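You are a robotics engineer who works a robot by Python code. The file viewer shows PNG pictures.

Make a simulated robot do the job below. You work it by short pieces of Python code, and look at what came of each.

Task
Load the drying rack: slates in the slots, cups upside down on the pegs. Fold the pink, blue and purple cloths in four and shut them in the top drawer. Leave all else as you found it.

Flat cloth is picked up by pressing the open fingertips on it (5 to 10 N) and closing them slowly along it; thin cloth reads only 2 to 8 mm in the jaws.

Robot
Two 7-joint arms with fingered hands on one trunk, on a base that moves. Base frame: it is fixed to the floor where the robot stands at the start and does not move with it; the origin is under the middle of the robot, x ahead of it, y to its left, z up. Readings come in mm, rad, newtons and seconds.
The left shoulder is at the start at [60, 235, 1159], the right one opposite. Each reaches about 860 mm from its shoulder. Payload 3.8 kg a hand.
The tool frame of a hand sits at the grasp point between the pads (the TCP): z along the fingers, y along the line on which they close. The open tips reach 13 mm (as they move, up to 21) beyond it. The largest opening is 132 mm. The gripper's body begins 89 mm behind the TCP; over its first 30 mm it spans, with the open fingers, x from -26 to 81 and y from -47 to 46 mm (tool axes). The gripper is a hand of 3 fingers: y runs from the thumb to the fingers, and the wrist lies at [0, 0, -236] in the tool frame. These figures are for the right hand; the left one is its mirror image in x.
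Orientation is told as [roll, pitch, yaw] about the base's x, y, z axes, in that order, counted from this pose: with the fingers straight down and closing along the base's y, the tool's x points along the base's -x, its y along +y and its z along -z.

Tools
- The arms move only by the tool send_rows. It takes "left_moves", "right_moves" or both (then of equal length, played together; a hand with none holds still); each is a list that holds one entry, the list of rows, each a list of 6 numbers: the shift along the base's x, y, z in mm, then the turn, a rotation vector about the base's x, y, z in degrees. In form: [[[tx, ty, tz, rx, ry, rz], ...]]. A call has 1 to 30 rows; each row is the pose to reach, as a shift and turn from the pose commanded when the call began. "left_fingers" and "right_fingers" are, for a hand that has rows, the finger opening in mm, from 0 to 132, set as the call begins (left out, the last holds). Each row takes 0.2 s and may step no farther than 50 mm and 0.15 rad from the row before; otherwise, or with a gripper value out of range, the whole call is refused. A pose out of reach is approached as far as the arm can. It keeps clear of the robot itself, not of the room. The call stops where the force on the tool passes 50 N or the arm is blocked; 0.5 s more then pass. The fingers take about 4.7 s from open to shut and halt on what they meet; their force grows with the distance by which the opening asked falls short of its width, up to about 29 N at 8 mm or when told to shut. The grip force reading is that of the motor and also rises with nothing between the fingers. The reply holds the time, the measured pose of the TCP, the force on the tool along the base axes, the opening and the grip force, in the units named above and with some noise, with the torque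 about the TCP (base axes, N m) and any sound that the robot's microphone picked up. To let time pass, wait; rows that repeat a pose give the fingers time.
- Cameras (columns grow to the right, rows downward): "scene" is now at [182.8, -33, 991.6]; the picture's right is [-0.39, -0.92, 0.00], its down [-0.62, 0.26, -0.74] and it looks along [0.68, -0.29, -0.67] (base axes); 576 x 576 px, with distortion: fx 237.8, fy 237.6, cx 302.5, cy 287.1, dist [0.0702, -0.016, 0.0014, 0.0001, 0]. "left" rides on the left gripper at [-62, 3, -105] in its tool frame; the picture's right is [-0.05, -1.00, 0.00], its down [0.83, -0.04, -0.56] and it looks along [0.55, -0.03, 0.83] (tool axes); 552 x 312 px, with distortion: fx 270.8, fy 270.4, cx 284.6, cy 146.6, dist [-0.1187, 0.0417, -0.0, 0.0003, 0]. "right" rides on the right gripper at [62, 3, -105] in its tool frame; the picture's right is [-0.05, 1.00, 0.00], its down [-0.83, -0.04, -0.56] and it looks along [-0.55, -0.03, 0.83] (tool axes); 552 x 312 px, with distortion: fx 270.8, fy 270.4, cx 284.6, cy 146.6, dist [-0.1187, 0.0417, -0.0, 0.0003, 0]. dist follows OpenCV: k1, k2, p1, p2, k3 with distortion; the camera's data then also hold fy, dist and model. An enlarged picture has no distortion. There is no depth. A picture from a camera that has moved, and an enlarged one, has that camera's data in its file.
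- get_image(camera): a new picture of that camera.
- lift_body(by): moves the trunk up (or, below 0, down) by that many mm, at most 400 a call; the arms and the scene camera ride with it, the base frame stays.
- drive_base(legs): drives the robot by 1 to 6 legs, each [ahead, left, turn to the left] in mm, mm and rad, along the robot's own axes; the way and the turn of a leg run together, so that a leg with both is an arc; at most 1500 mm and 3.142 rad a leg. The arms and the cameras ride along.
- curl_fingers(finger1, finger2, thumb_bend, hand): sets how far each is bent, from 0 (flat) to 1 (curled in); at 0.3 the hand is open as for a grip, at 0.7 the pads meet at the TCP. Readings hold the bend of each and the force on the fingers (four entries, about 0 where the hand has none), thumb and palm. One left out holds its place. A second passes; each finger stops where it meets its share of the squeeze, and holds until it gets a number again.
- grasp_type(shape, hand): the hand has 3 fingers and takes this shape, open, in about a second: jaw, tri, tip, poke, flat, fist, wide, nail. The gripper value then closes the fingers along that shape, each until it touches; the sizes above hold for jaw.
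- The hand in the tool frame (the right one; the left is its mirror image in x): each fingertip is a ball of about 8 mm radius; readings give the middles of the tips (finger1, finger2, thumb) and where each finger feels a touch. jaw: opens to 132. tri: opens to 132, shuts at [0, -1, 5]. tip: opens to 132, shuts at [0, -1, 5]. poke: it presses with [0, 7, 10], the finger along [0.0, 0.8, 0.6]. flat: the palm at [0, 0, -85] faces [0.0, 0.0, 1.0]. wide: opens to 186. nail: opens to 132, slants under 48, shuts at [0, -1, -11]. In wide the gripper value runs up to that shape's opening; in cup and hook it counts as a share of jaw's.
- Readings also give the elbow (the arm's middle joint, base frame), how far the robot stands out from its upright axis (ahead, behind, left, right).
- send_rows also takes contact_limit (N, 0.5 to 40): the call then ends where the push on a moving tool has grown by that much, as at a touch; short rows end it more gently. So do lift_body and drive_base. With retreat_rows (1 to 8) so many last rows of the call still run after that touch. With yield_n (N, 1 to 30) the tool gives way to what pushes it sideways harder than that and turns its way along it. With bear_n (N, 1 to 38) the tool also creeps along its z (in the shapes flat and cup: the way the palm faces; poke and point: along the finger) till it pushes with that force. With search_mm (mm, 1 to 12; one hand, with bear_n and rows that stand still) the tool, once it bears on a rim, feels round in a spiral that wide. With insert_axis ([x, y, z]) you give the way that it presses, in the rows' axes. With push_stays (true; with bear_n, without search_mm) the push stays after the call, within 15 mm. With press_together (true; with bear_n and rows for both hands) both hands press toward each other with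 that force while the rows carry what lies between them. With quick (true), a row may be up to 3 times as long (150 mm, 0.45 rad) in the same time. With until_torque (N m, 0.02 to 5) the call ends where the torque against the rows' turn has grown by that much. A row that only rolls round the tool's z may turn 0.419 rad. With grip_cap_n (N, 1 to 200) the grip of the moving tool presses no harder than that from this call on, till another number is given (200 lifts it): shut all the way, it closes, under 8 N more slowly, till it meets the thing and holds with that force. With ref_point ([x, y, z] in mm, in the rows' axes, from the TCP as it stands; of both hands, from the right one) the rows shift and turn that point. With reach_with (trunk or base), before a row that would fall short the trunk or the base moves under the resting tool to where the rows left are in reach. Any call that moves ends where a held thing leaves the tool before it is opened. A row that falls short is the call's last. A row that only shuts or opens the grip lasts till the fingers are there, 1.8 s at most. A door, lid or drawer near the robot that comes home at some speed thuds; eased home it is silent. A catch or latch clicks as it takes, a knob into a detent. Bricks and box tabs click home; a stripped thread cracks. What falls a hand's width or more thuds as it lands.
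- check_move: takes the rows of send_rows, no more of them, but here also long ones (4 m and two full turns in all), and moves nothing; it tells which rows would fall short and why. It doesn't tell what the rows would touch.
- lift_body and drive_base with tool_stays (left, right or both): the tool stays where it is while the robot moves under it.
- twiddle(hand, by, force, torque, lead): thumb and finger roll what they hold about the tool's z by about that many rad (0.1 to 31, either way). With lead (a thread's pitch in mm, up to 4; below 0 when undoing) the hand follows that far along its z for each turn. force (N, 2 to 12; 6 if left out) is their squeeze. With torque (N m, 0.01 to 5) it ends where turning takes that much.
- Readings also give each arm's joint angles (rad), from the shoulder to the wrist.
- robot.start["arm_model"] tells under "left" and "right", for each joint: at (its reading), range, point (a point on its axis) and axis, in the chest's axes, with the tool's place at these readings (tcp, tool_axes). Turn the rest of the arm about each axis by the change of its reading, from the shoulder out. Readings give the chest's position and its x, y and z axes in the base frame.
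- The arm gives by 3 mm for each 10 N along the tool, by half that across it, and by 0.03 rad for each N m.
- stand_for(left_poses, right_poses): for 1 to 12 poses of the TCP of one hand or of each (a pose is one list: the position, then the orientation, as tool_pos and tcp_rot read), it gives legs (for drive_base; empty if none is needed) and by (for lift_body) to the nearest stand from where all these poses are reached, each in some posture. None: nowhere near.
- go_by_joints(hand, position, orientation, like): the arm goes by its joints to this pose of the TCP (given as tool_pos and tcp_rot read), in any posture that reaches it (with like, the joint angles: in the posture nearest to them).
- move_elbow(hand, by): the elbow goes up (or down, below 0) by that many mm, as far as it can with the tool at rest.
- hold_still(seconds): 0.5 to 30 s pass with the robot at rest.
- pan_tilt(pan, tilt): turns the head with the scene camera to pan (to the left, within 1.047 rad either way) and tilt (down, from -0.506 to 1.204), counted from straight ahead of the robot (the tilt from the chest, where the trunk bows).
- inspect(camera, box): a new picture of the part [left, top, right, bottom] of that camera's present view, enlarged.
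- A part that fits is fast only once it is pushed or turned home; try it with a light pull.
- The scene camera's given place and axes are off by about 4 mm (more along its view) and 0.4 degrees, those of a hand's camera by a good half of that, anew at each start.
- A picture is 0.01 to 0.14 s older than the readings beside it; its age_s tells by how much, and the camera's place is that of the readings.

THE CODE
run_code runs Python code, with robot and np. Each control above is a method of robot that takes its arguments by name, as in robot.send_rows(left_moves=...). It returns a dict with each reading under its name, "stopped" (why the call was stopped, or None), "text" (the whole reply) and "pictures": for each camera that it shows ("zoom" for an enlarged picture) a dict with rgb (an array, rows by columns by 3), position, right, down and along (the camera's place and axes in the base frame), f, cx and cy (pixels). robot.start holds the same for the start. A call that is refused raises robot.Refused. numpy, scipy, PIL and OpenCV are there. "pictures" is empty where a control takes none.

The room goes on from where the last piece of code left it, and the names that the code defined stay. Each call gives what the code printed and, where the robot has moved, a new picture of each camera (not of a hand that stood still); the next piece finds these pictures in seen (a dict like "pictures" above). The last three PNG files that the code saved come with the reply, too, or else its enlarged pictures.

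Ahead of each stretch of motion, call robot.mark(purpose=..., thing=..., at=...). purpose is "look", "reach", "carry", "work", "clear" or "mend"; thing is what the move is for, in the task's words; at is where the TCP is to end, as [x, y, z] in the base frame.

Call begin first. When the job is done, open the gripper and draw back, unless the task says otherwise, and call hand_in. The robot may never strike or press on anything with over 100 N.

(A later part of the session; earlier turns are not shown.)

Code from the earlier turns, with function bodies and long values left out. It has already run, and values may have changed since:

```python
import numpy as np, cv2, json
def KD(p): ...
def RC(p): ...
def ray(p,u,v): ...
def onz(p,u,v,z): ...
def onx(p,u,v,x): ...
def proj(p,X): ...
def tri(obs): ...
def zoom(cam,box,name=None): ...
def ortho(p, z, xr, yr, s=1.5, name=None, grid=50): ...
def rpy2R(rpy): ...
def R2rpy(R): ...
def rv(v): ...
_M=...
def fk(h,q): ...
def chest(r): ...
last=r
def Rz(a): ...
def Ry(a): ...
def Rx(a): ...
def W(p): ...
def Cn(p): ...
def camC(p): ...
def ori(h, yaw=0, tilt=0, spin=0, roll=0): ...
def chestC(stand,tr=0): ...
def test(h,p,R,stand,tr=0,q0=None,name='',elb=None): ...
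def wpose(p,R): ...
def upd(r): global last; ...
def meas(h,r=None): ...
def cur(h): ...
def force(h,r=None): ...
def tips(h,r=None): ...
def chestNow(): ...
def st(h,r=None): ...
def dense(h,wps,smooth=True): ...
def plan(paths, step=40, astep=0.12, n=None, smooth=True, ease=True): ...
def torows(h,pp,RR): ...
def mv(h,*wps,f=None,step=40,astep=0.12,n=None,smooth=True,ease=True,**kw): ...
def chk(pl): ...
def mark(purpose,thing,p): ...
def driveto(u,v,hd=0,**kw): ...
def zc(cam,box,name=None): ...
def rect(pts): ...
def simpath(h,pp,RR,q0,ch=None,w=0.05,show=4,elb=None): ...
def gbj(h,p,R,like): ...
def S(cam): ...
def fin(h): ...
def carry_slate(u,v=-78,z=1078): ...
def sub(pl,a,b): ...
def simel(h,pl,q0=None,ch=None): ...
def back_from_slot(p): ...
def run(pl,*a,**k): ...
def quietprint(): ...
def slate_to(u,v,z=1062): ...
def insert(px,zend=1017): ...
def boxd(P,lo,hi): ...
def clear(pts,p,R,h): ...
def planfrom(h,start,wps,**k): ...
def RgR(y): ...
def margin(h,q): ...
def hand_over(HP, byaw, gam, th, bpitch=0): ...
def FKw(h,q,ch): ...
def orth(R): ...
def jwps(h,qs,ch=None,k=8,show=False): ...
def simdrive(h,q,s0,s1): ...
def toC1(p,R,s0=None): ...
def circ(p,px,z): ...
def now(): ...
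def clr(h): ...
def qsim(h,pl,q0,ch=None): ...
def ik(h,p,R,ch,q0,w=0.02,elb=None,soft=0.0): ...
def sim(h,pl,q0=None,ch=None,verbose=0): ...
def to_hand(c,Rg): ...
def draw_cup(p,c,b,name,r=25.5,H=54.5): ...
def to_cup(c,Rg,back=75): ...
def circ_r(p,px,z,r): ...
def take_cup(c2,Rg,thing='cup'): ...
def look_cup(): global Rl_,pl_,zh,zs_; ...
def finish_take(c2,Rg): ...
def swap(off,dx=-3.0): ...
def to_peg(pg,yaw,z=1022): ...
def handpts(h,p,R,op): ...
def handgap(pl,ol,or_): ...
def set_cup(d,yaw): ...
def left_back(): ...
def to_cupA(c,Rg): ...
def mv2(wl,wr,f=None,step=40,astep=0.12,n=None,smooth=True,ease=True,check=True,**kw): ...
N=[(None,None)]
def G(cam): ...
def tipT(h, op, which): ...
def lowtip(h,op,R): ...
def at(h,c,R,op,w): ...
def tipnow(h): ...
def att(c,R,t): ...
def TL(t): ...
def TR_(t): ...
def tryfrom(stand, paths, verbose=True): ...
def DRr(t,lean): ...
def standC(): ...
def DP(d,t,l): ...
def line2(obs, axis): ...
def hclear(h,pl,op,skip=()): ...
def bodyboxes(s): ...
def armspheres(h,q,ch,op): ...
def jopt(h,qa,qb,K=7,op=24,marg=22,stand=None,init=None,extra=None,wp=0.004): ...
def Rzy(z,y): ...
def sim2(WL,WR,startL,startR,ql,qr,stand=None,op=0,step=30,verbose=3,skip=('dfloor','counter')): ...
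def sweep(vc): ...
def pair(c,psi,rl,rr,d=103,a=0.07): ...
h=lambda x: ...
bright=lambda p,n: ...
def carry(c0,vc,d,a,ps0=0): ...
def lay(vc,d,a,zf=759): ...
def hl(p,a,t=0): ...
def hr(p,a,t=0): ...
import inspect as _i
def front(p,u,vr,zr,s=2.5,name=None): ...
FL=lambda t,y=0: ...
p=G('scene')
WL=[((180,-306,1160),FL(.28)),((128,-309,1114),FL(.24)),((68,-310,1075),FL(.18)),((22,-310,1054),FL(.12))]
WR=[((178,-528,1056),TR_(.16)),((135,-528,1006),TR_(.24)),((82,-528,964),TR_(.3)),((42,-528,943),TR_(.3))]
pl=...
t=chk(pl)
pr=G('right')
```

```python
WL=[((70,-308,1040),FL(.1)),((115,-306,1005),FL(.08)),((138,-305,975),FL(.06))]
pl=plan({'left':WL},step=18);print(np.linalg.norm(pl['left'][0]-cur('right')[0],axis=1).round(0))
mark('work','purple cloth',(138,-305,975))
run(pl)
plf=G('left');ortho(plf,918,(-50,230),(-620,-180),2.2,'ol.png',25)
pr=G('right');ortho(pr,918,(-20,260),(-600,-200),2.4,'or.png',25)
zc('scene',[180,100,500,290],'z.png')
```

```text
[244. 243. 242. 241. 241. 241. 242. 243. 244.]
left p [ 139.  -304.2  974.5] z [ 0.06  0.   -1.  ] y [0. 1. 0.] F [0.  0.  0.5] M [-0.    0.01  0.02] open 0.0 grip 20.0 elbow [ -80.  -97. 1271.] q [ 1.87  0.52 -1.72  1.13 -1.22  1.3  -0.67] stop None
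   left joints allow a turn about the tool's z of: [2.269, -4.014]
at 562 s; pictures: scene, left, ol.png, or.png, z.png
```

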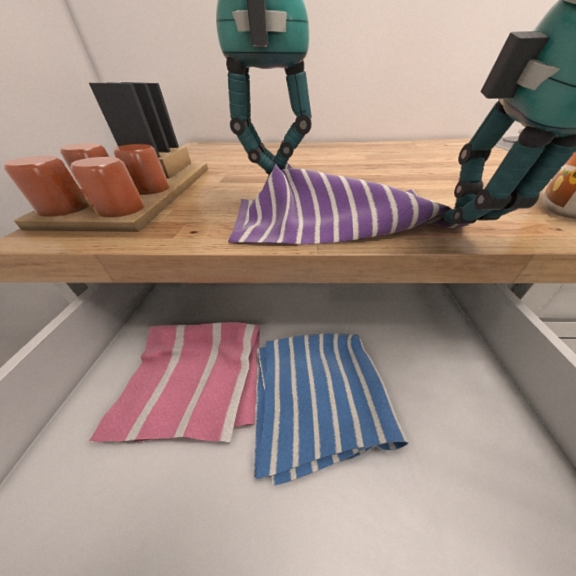

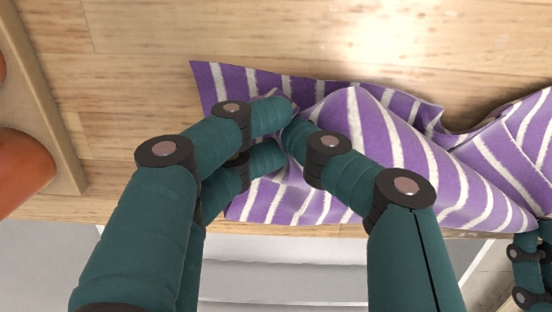

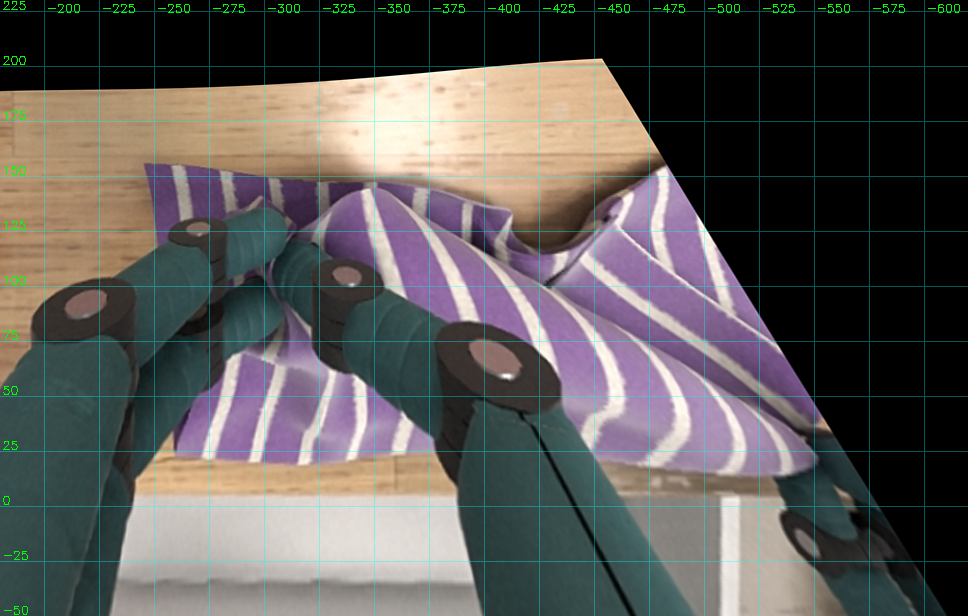

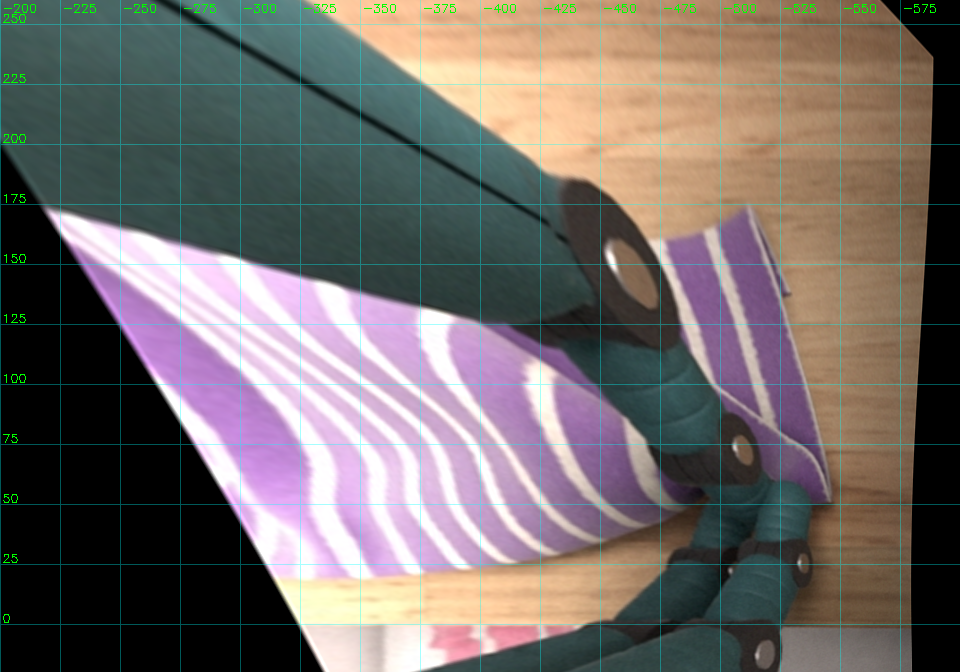

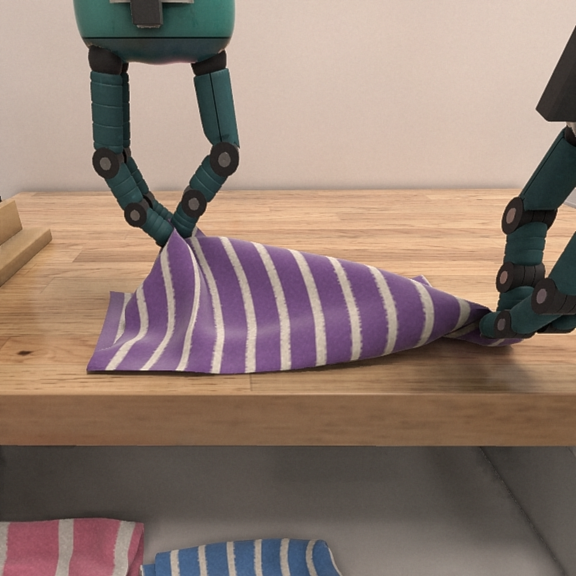

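```python
mark('work','purple cloth',(121,-315,939))
mv('left',((116,-311,966),FL(.05)),((121,-315,940),FL(.03)),step=12)
plf=G('left');ortho(plf,919,(-50,200),(-520,-180),3,'ol.png',25)
zc('scene',[180,130,500,290],'z.png')
```

```text
left p [ 121.6 -314.8  938.7] z [ 0.03  0.   -1.  ] y [0. 1. 0.] F [ 0.3 -0.1  0. ] M [0.02 0.02 0.02] open 0.0 grip 20.7 elbow [ -76. -102. 1258.] q [ 1.84  0.49 -1.76  1.16 -1.21  1.24 -0.63] stop None
   left joints allow a turn about the tool's z of: [2.269, -4.014]
at 564 s; pictures: scene, left, ol.png, z.png
```

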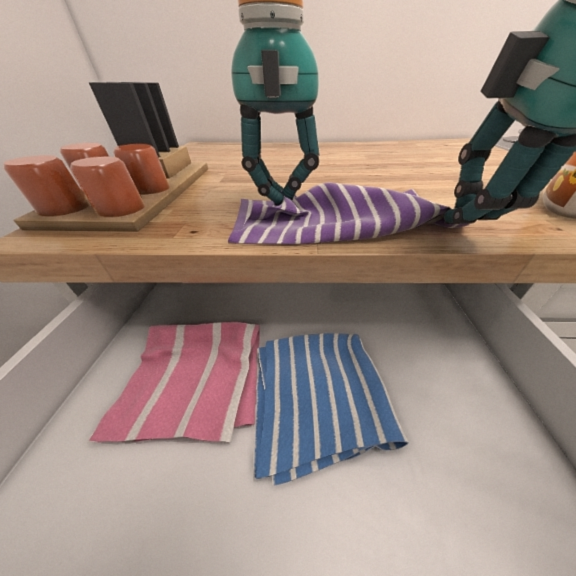

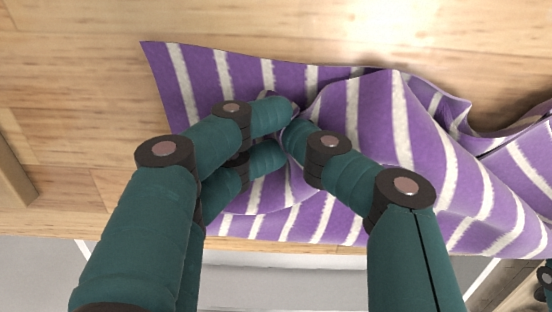

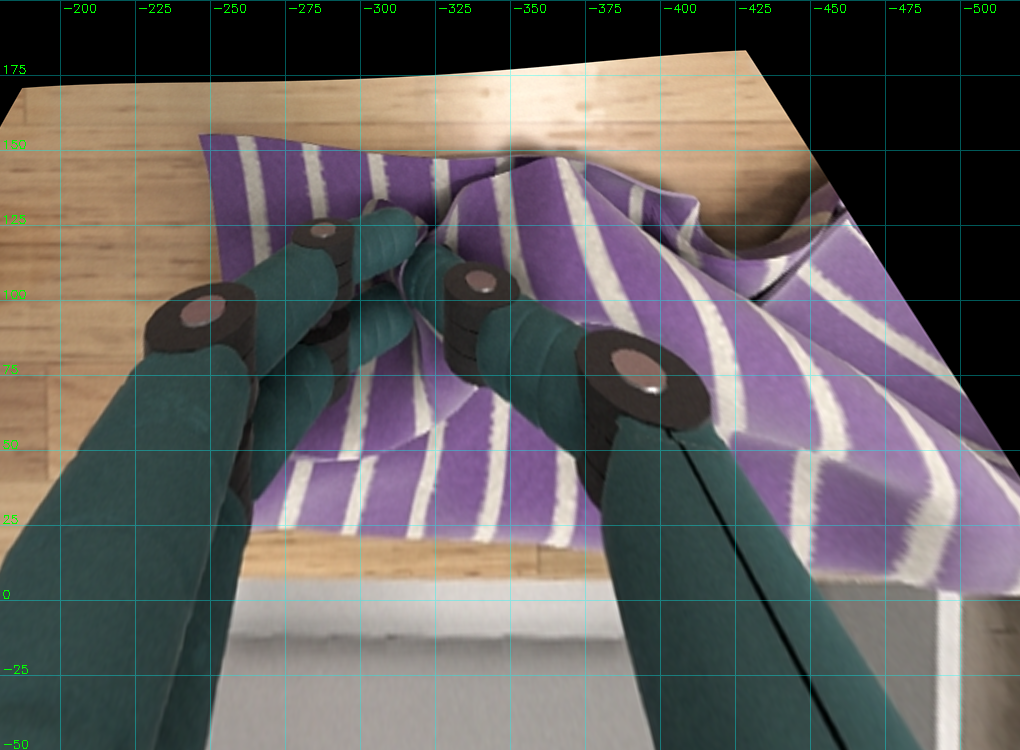

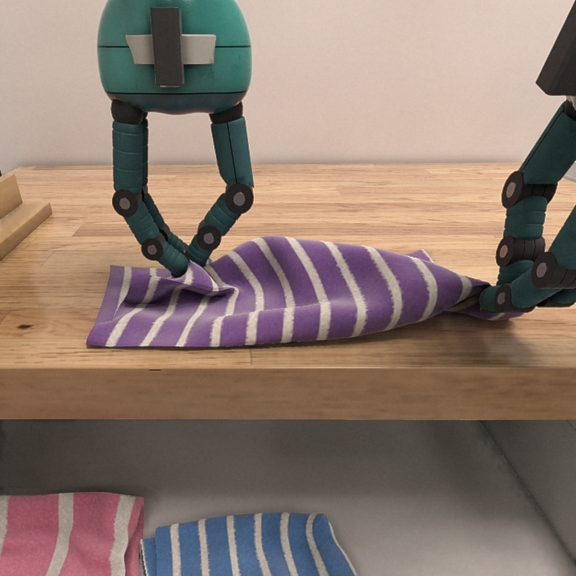

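```python
RG=lambda t,r,y=0:ori('right',y,t,-np.pi/2,r)
WL=[((120,-316,965),FL(.04)),((112,-320,1080),FL(.2)),((98,-322,1190),FL(.42)),((90,-322,1280),FL(.6))]
WR=[((40,-535,975),RG(.3,.05)),((40,-545,1025),RG(.3,.25)),((45,-535,1075),RG(.35,.5)),((50,-510,1105),RG(.4,.75))]
ql,qr,pl=sim2(WL,WR,cur('left'),cur('right'),last['left_joint angles'],last['right_joint angles'],op=40,step=35,verbose=3)
t=chk(pl)
```

```text
0 [ 121. -315.  951.] e0 gap 142 body 151 rhead obs 83 rbottle mar 0.44 rJ4 el [ -78.  -99. 1266.] [-155. -805. 1223.]
3 [ 115. -319. 1042.] e0 gap 158 body 182 lhead obs 73 rbottle mar 0.43 rJ4 el [ -96.  -83. 1325.] [-192. -836. 1243.]
6 [ 105. -321. 1138.] e0 gap 166 body 191 rhead obs 74 rbottletop mar 0.43 rJ4 el [-127.  -69. 1382.] [-223. -857. 1252.]
9 [  94. -322. 1232.] e0 gap 182 body 189 rhead obs 75 rbottletop mar 0.44 rJ4 el [-163.  -59. 1427.] [-245. -869. 1253.]
11 [  90. -322. 1280.] e0 gap 194 body 185 rhead obs 82 rbottletop mar 0.43 rJ4 el [-180.  -58. 1445.] [-250. -872. 1249.]
ALL e0 gap 142 body 151 rhead obs 73 rbottle mar 0.42 rJ4 [ 2.43  0.8  -1.64  1.54 -1.34  1.37 -0.36] [ 1.31  1.52 -1.    2.08  1.9  -0.78 -2.14]
every row is in reach
left fingertips at the last pose, as now bent (base frame): [[526.0, -186.0, 1283.0], [507.0, -182.0, 1269.0], [514.0, -195.0, 1277.0]]
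right fingertips at the last pose, as now bent (base frame): [[448.0, -377.0, 1095.0], [448.0, -356.0, 1109.0], [451.0, -369.0, 1104.0]]
at 564 s; pictures: scene
```

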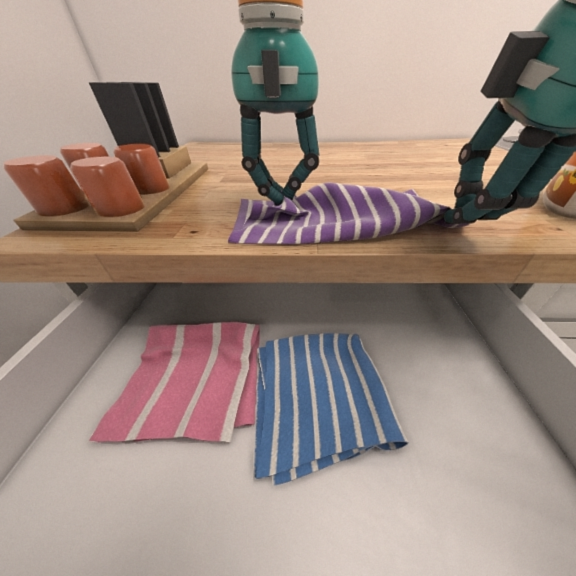

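```python
mark('mend','purple cloth',(90,-322,1280))
mv('right',*N,n=1,hold=1,f=32,quiet=True)
run(pl,{'right':40})
robot.hold_still(seconds=0.5)
p=G('scene');front(p,90,(-560,-180),(880,1120),2.4,'f.png')
bright(G('right'),'r.png');bright(G('left'),'l.png')
```

```text
right joints allow a turn about the tool's z of: [5.236, -1.222]
left p [  87.5 -322.1 1279.4] z [ 0.56  0.01 -0.83] y [-0.    1.    0.01] F [-0.   0.2 -0.2] M [-0.01 -0.02 -0.01] open 0.0 grip 20.2 elbow [-179.  -58. 1445.] q [ 2.43  0.8  -1.63  1.54 -1.33  1.38 -0.36] stop None
right p [  50.3 -510.4 1104.4] z [ 0.38  0.63 -0.67] y [-0.92  0.26 -0.29] F [-0.7 -0.9 -0.5] M [ 0.17 -0.1  -0.06] open 40.6 grip 0.1 elbow [-250. -873. 1249.] q [ 1.31  1.52 -1.    2.08  1.91 -0.78 -2.16] stop None
   left joints allow a turn about the tool's z of: [2.618, -3.665] | right joints allow a turn about the tool's z of: [5.934, -0.873]
at 570 s; pictures: scene, right, left, f.png, r.png, l.png
```

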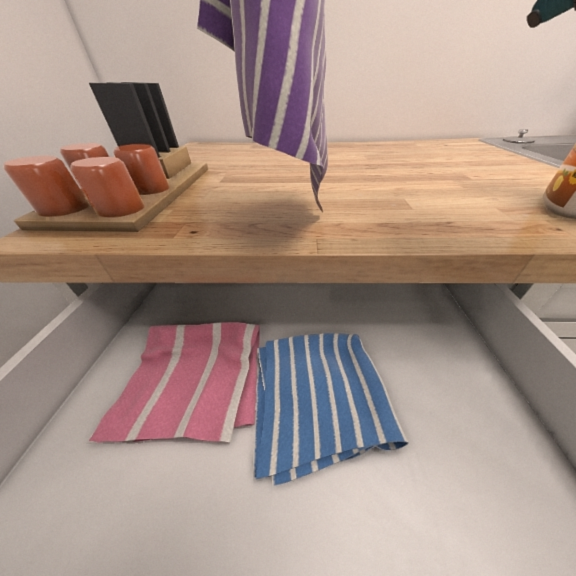

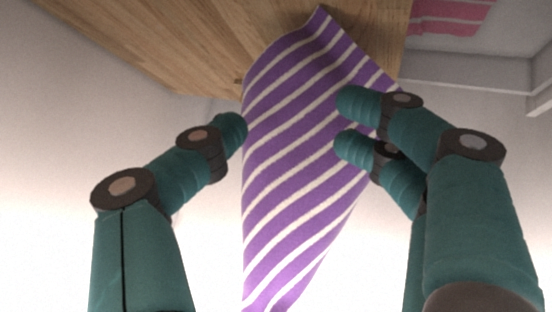

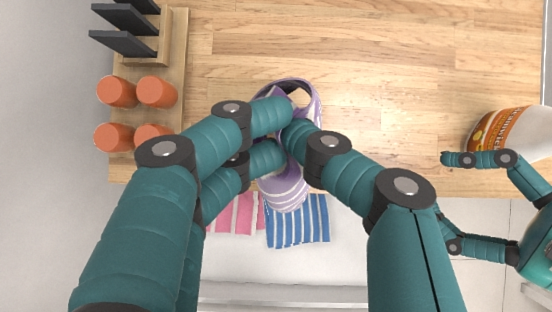

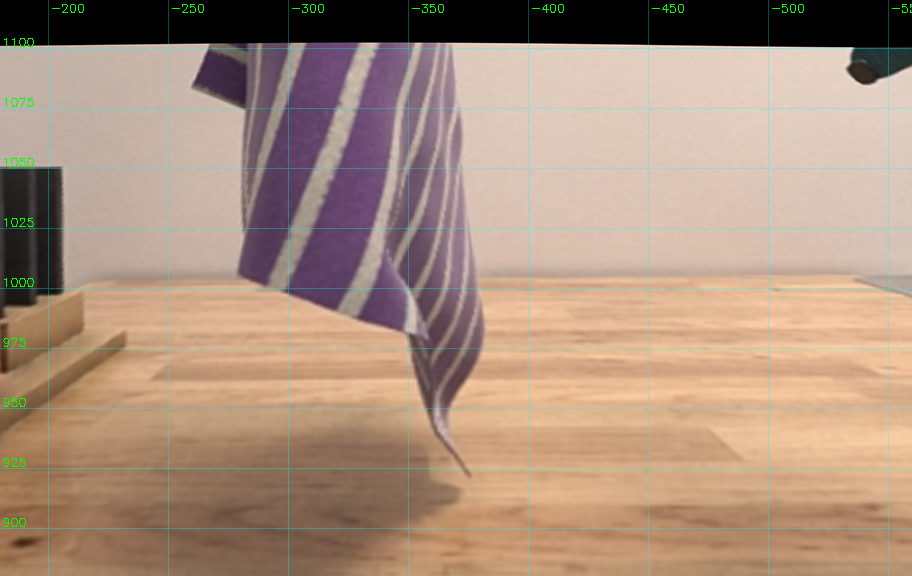

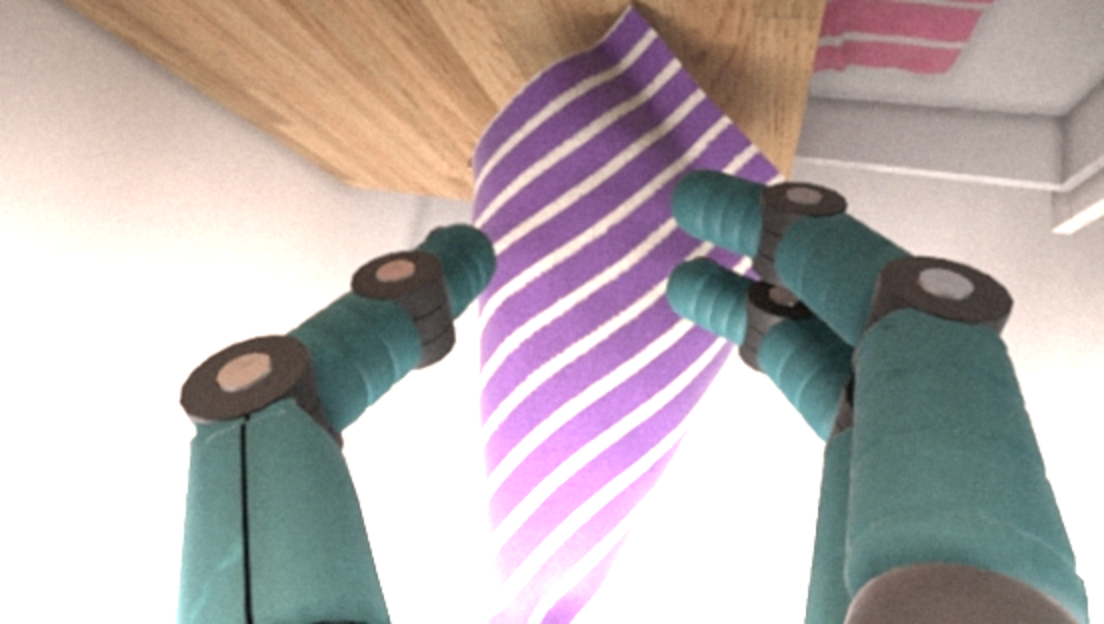

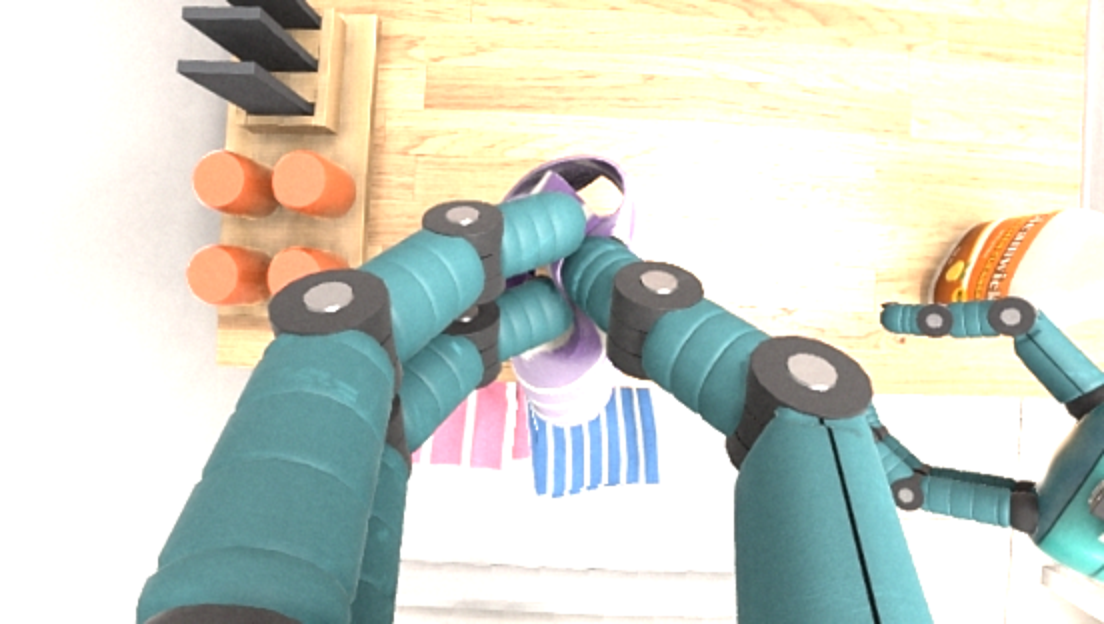

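```python
WL=[((86,-324,1283),ori('left',0,.48,-.85)),((82,-326,1286),ori('left',0,.38,-1.7)),((78,-328,1288),ori('left',0,.32,-2.45))]
WR=[cur('right')]*3
ql,qr,pl=sim2(WL,WR,cur('left'),cur('right'),last['left_joint angles'],last['right_joint angles'],op=40,step=35,verbose=5)
pl={'left':pl['left']};t=chk(pl);print(_M['left']['rng'])
```

```text
0 [  89. -322. 1280.] e0 gap 193 body 185 rhead obs 82 rbottletop mar 0.43 rJ4 el [-179.  -57. 1444.] [-250. -873. 1249.]
5 [  87. -323. 1282.] e0 gap 192 body 185 rhead obs 82 rbottletop mar 0.43 rJ4 el [-170.  -62. 1435.] [-250. -873. 1249.]
10 [  85. -325. 1284.] e0 gap 205 body 185 rhead obs 82 rbottletop mar 0.43 rJ4 el [-161.  -69. 1428.] [-250. -873. 1249.]
15 [  82. -326. 1286.] e0 gap 210 body 185 rhead obs 82 rbottletop mar 0.40 lJ6 el [-154.  -79. 1421.] [-250. -873. 1249.]
20 [  79. -327. 1287.] e0 gap 210 body 185 rhead obs 82 rbottletop mar 0.30 lJ7 el [-148.  -84. 1415.] [-250. -873. 1249.]
23 [  78. -328. 1288.] e0 gap 205 body 185 rhead obs 82 rbottletop mar 0.03 lJ7 el [-139.  -89. 1404.] [-250. -873. 1249.]
ALL e0 gap 190 body 185 rhead obs 82 rbottletop mar 0.03 lJ7 [ 2.25  0.66 -1.32  1.2  -1.3   1.74 -2.97] [ 1.31  1.52 -1.    2.08  1.9  -0.78 -2.14]
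every row is in reach
left fingertips at the last pose, as now bent (base frame): [[495.0, -202.0, 1281.0], [515.0, -191.0, 1288.0], [499.0, -187.0, 1283.0]]
[[-1.15  2.97]
 [-0.4   2.57]
 [-2.57  2.57]
 [ 0.03  2.51]
 [-2.86  2.86]
 [-2.01  2.01]
 [-3.    3.  ]]
at 572 s; pictures: scene
```

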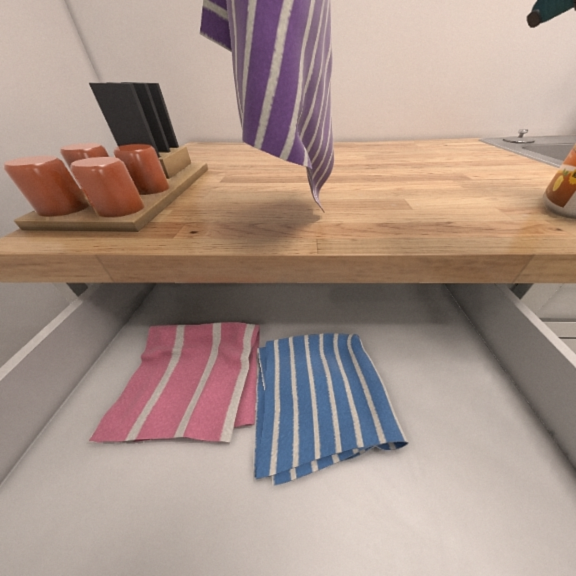

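```python
WL=[((86,-324,1283),ori('left',0,.48,-.85)),((82,-326,1286),ori('left',0,.38,-1.65)),((78,-328,1288),ori('left',0,.32,-2.39))]
mark('mend','purple cloth',(78,-328,1288))
mv('left',*WL,astep=.14)
upd(robot.hold_still(seconds=1.0))
zs=zc('scene',[180,0,420,240],'z.png')
pr=G('right');plf=G('left');bright(pr,'r.png');bright(plf,'l.png')
```

```text
left p [  76.3 -328.2 1287. ] z [ 0.34  0.01 -0.94] y [ 0.64 -0.73  0.23] F [-0.3  0.2 -0.1] M [-0.01 -0.05  0.02] open 0.0 grip 20.3 elbow [-146.  -85. 1413.] q [ 2.29  0.69 -1.39  1.25 -1.27  1.69 -2.9 ] stop None
   left joints allow a turn about the tool's z of: [0.0, -6.283]
at 579 s; pictures: scene, left, z.png, r.png, l.png
```

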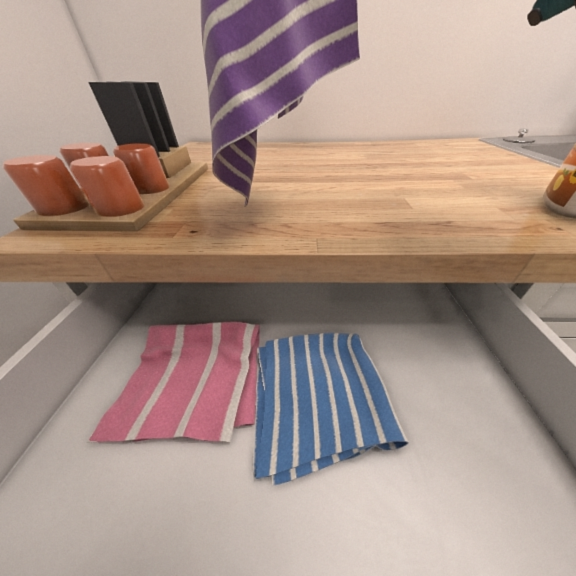

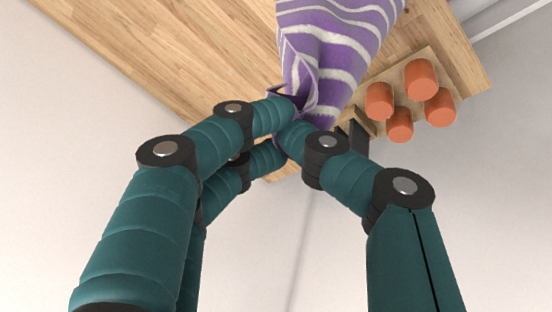

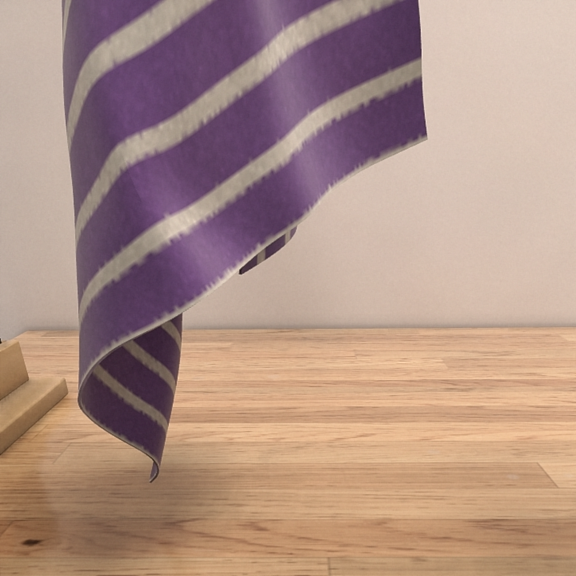

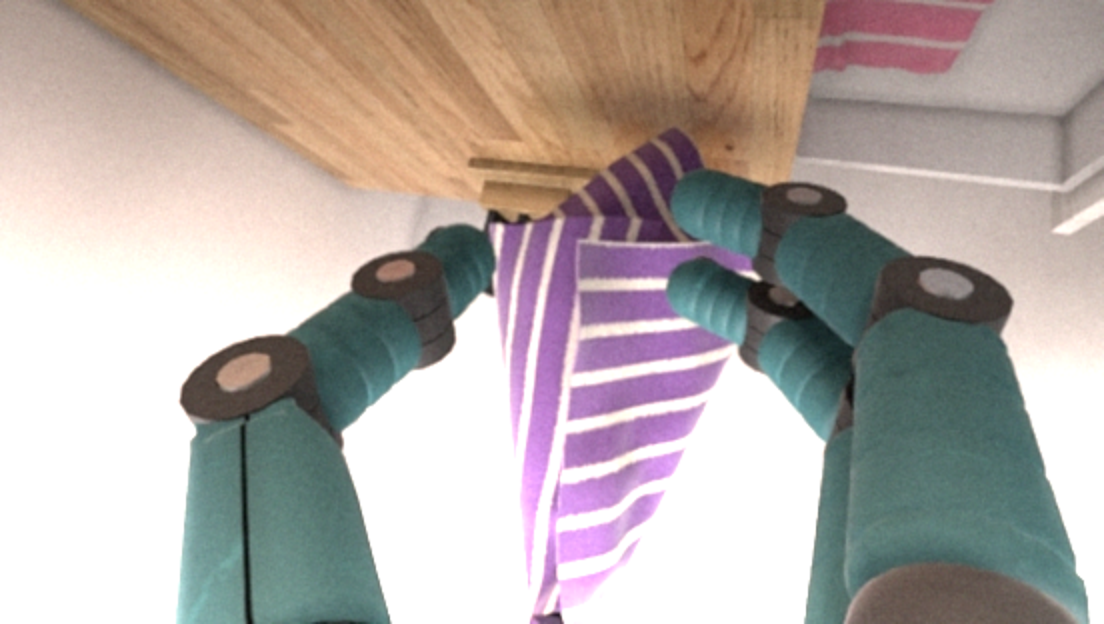

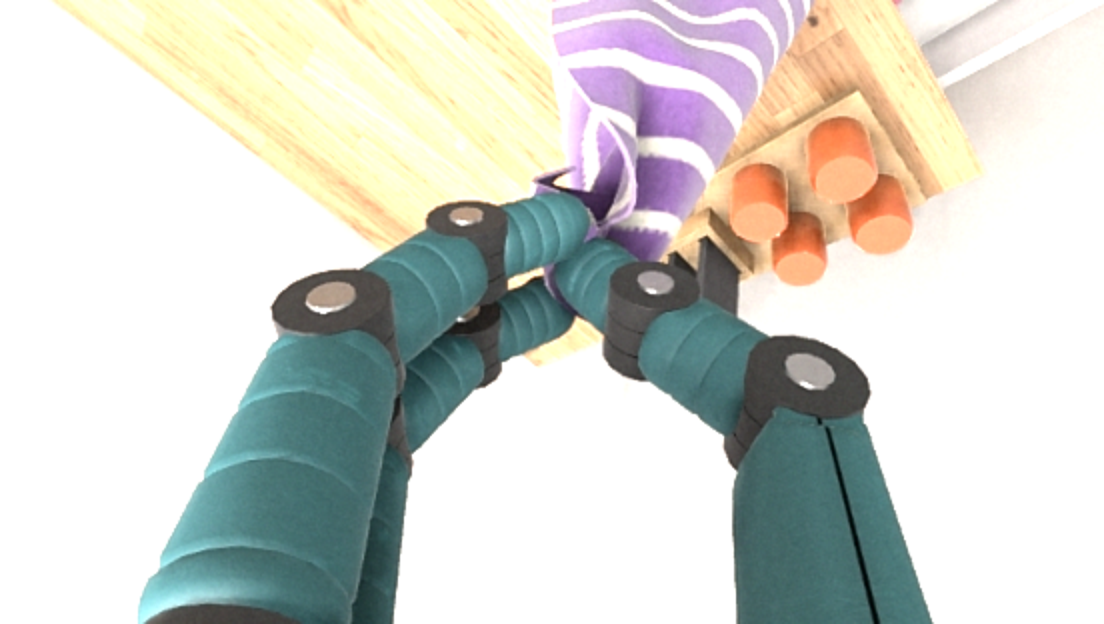

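```python
zs=zc('scene',[180,0,420,240],'z.png');pr=G('right');bright(pr,'r.png');fin('left')
c,e=tri([(zs,427,137),(pr,h(580),h(241))]);print(c,e)
print(tri([(zs,422,67),(pr,h(580),h(287))]))
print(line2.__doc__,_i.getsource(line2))
for q in [(330,185),(240,268)]:
    d=ray(zs,*q);o=np.array(zs['position'])
    print(q,[(u,(o+d*(u-o[0])/d[0]).round(0),(np.array(proj(pr,o+d*(u-o[0])/d[0]))*2).round(0)) for u in (20,35,50,65)])
```

```text
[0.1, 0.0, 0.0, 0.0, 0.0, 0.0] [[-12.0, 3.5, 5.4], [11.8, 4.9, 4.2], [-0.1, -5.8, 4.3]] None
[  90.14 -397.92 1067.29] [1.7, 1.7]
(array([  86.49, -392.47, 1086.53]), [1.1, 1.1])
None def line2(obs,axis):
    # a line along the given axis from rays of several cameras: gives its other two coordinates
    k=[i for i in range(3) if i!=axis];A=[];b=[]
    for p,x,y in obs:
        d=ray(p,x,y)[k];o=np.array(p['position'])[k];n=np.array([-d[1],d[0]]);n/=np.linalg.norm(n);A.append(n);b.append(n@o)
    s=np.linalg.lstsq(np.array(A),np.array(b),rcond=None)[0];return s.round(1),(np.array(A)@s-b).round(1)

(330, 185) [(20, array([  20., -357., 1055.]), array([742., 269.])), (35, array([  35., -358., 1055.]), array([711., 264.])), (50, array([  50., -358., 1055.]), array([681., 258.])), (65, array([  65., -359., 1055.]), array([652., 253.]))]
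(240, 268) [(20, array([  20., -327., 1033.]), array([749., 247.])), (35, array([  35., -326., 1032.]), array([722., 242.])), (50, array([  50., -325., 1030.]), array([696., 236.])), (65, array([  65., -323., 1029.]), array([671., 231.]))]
at 579 s; pictures: z.png, r.png
```

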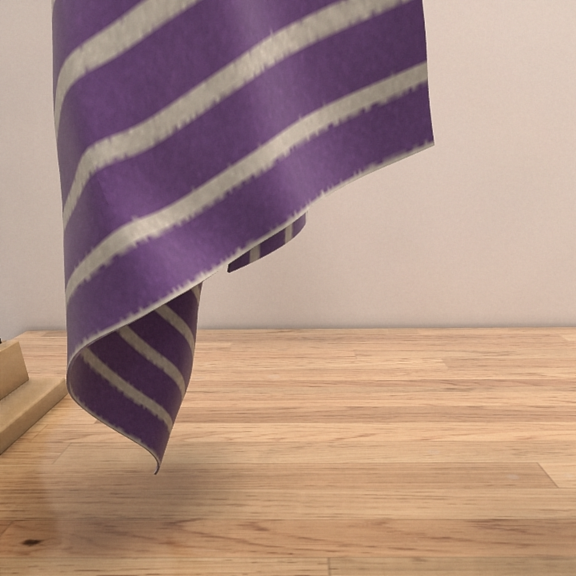

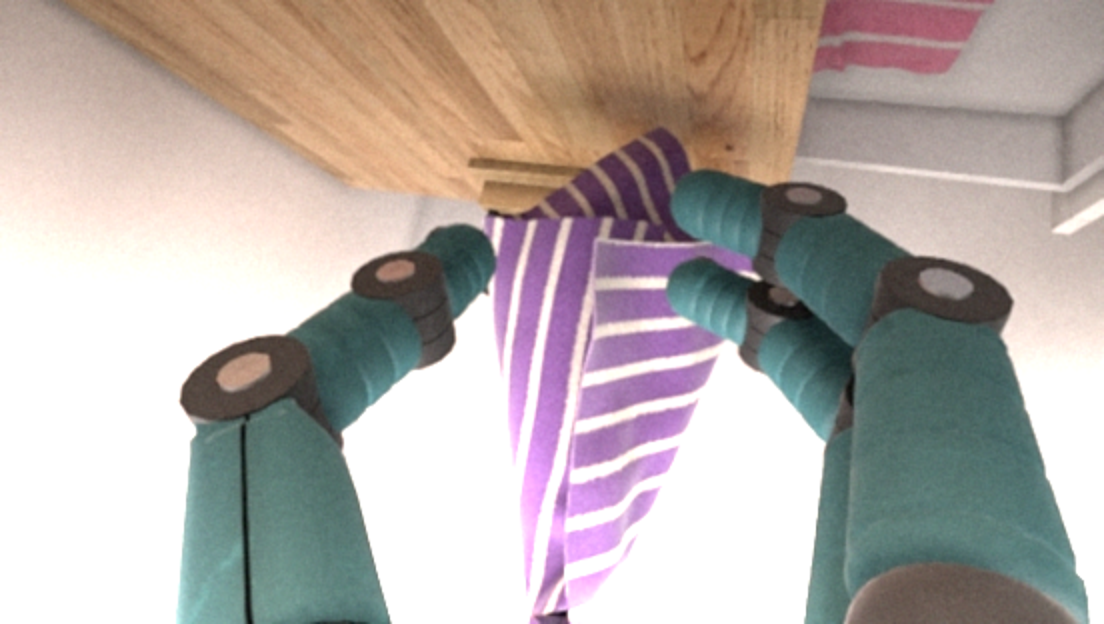

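```python
RGr=RG(0,1.05,.29);zg=RGr[:,2];tg=np.array([71.5,-378,1080])-4*zg
WR=[((70,-468,1112),RG(.2,.92,.14)),(tg-45*zg,RGr),(tg,RGr)]
ql,qr,pl=sim2([cur('left')]*3,WR,cur('left'),cur('right'),last['left_joint angles'],last['right_joint angles'],op=46,step=30,verbose=3)
t=chk({'right':pl['right']})
```

```text
0 [  77. -328. 1288.] e0 gap 200 body 185 rhead obs 77 rbottletop mar 0.09 lJ7 el [-142.  -88. 1408.] [-241. -869. 1243.]
3 [  77. -328. 1288.] e0 gap 171 body 205 rhead obs 31 rbottletop mar 0.10 lJ7 el [-138.  -88. 1403.] [-179. -830. 1200.]
6 [  77. -328. 1288.] e0 gap 143 body 216 lchest obs -3 rbottletop mar 0.10 lJ7 el [-137.  -88. 1401.] [-116. -753. 1164.]
8 [  77. -328. 1288.] e0 gap 132 body 213 rhead obs 23 rbottletop mar 0.10 lJ7 el [-136.  -88. 1401.] [-113. -742. 1144.]
ALL e0 gap 132 body 185 rhead obs -3 rbottletop mar 0.09 lJ7 [ 2.24  0.66 -1.29  1.21 -1.32  1.76 -2.9 ] [ 1.28  0.83 -0.83  1.33  2.29 -1.34 -2.75]
every row is in reach
right fingertips at the last pose, as now bent (base frame): [[459.0, -250.0, 1069.0], [457.0, -238.0, 1090.0], [515.0, -236.0, 1080.0]]
at 579 s; pictures: scene
```

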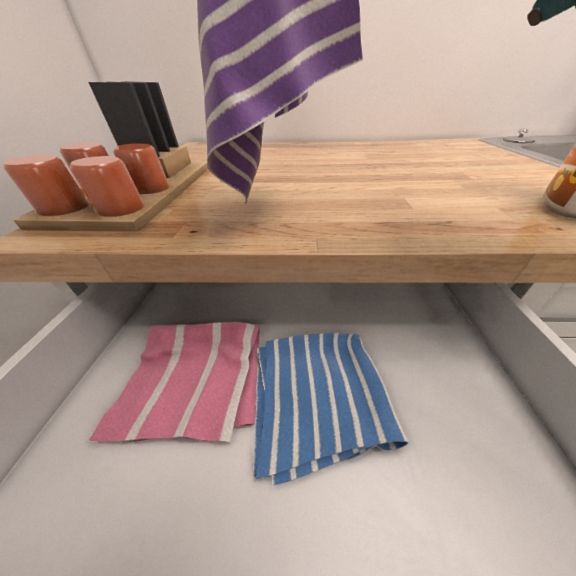

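```python
sh=np.array([-60,25,30]);RBs=ori('left',0,.32,-2.39)
RGr=RG(0,1.0,.2);zg=RGr[:,2];tg=np.array([71.5,-378,1080])+sh-4*zg
pB=np.array([77,-328,1288])+sh
WR=[((35,-455,1135),RG(.2,.9,.1)),(tg-45*zg,RGr),(tg,RGr)]
WL=[((pB+np.array([77,-328,1288]))/2,RBs),(pB,RBs),(pB,RBs)]
ql,qr,pl=sim2(WL,WR,cur('left'),cur('right'),last['left_joint angles'],last['right_joint angles'],op=46,step=20,verbose=2)
t=chk(pl)
```

```text
0 [  73. -326. 1290.] e0 gap 199 body 179 rhead obs 83 rbottletop mar 0.10 lJ7 el [-144.  -85. 1410.] [-244. -870. 1247.]
2 [  55. -319. 1299.] e0 gap 177 body 167 rhead obs 93 rbottletop mar 0.14 lJ7 el [-149.  -72. 1414.] [-216. -856. 1234.]
4 [  34. -310. 1309.] e0 gap 158 body 159 rhead obs 79 rbottletop mar 0.18 lJ7 el [-158.  -59. 1422.] [-182. -832. 1216.]
6 [  17. -303. 1318.] e0 gap 140 body 155 rhead obs 64 rbottletop mar 0.20 lJ7 el [-169.  -49. 1431.] [-148. -799. 1199.]
8 [  17. -303. 1318.] e0 gap 127 body 149 rhead obs 71 rbottletop mar 0.20 lJ7 el [-171.  -49. 1433.] [-135. -784. 1190.]
9 [  17. -303. 1318.] e0 gap 127 body 148 rhead obs 73 rbottletop mar 0.19 lJ7 el [-171.  -49. 1433.] [-133. -780. 1187.]
ALL e0 gap 127 body 148 rhead obs 64 rbottletop mar 0.10 lJ7 [ 2.36  0.82 -1.35  1.41 -1.17  1.76 -2.81] [ 1.35  1.02 -0.95  1.73  2.3  -1.05 -2.49]
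every row is in reach
left fingertips at the last pose, as now bent (base frame): [[439.0, -168.0, 1312.0], [459.0, -156.0, 1319.0], [444.0, -154.0, 1314.0]]
right fingertips at the last pose, as now bent (base frame): [[403.0, -215.0, 1099.0], [402.0, -202.0, 1120.0], [459.0, -205.0, 1110.0]]
at 579 s; pictures: scene
```

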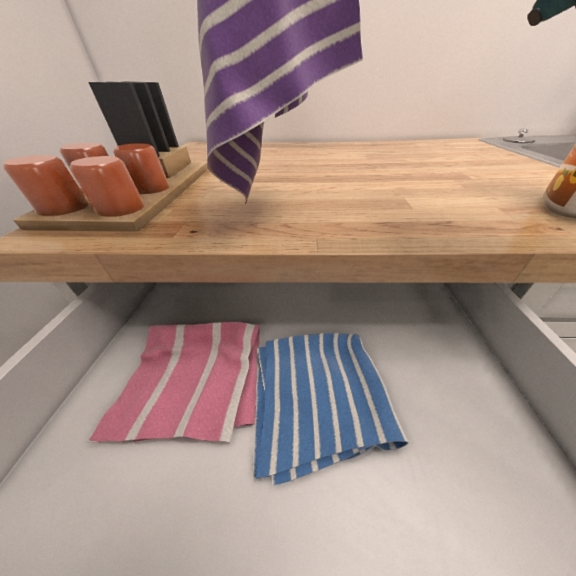

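```python
sh=np.array([-62,25,12])
tg=np.array([71.5,-378,1080])+sh-4*zg;pB=np.array([77,-328,1288])+sh
WR=[((33,-458,1122),RG(.2,.9,.1)),(tg-50*zg,RGr)]
WL=[((pB+np.array([77,-328,1288]))/2,RBs),(pB,RBs)]
ql,qr,pl=sim2(WL,WR,cur('left'),cur('right'),last['left_joint angles'],last['right_joint angles'],op=46,step=14,verbose=0)
mark('mend','purple cloth',tg)
run(pl,{'right':46})
upd(robot.hold_still(seconds=1.0))
zs=zc('scene',[220,0,460,240],'z.png');pr=G('right');bright(pr,'r.png')
```

```text
ALL e0 gap 140 body 154 rhead obs 55 rbottletop mar 0.10 lJ7 [ 2.32  0.83 -1.32  1.48 -1.19  1.74 -2.76] [ 1.32  1.09 -0.91  1.7   2.36 -1.14 -2.56]
left p [  17.  -303.6 1300.4] z [ 0.34  0.01 -0.94] y [ 0.64 -0.73  0.23] F [-0.3  0.1 -0.2] M [-0.   -0.06  0.02] open 0.0 grip 20.3 elbow [-170.  -41. 1430.] q [ 2.34  0.84 -1.36  1.5  -1.19  1.71 -2.76] stop None
right p [  17.8 -398.3 1120.6] z [-0.17  0.82 -0.54] y [-0.98 -0.21 -0.  ] F [ 0.1 -0.5  0.4] M [ 0.05 -0.1  -0.08] open 46.2 grip 0.1 elbow [-148. -800. 1190.] q [ 1.32  1.09 -0.91  1.7   2.37 -1.14 -2.57] stop None
   left joints allow a turn about the tool's z of: [0.175, -6.109] | right joints allow a turn about the tool's z of: [5.934, -0.524]
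at 584 s; pictures: scene, right, left, z.png, r.png
```

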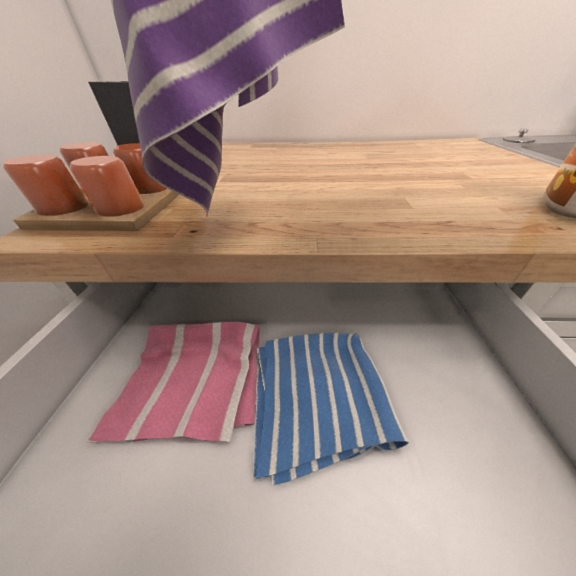

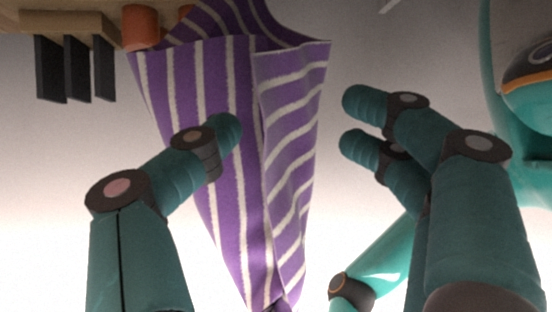

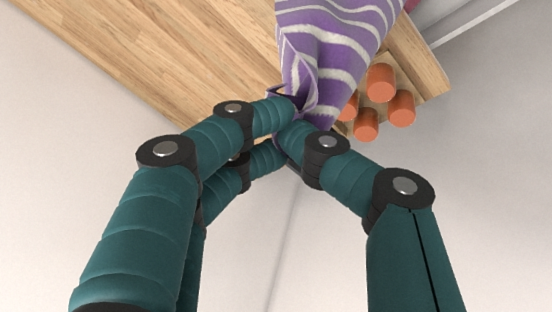

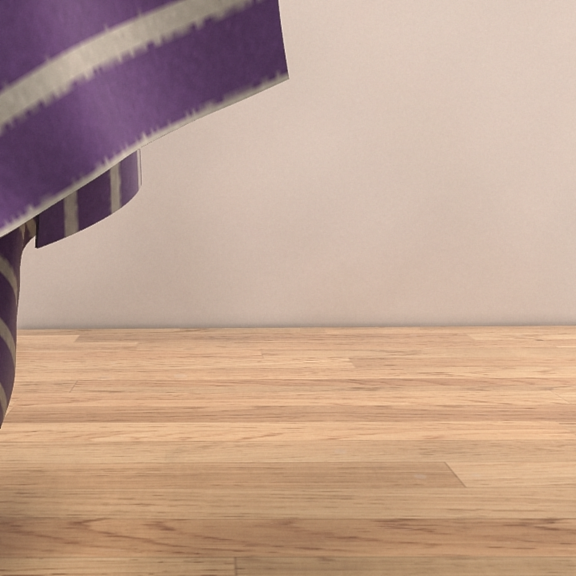

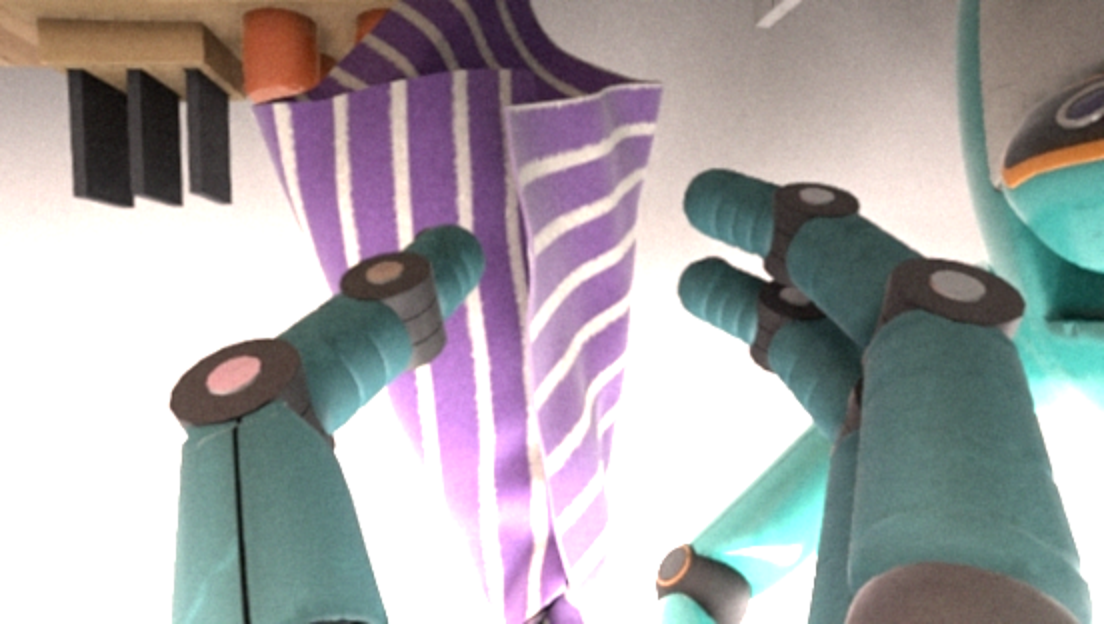

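```python
c,e=tri([(zs,289,77),(pr,h(510),h(106))]);print(c,e)
e1=np.array([-0.48,0.8,-0.36]);e2=np.array([-0.15,0.27,0.95])
tg=c+21*e1+22*e2-4*zg;print(tg)
mv('right',(tg,RGr),step=16)
pr=G('right');bright(pr,'r.png');zc('scene',[220,0,460,240],'z.png')
```

```text
[  26.66 -372.37 1077.37] [1.3, 1.3]
[  13.95 -352.92 1092.87]
right p [  14.2 -352.9 1092.5] z [-0.17  0.82 -0.54] y [-0.98 -0.21 -0.  ] F [ 0.1 -0.6  0.2] M [ 0.07 -0.09 -0.08] open 46.2 grip 0.0 elbow [-132. -778. 1178.] q [ 1.33  0.99 -0.98  1.72  2.29 -1.04 -2.53] stop None
   right joints allow a turn about the tool's z of: [5.934, -0.524]
at 587 s; pictures: scene, right, r.png, z.png
```

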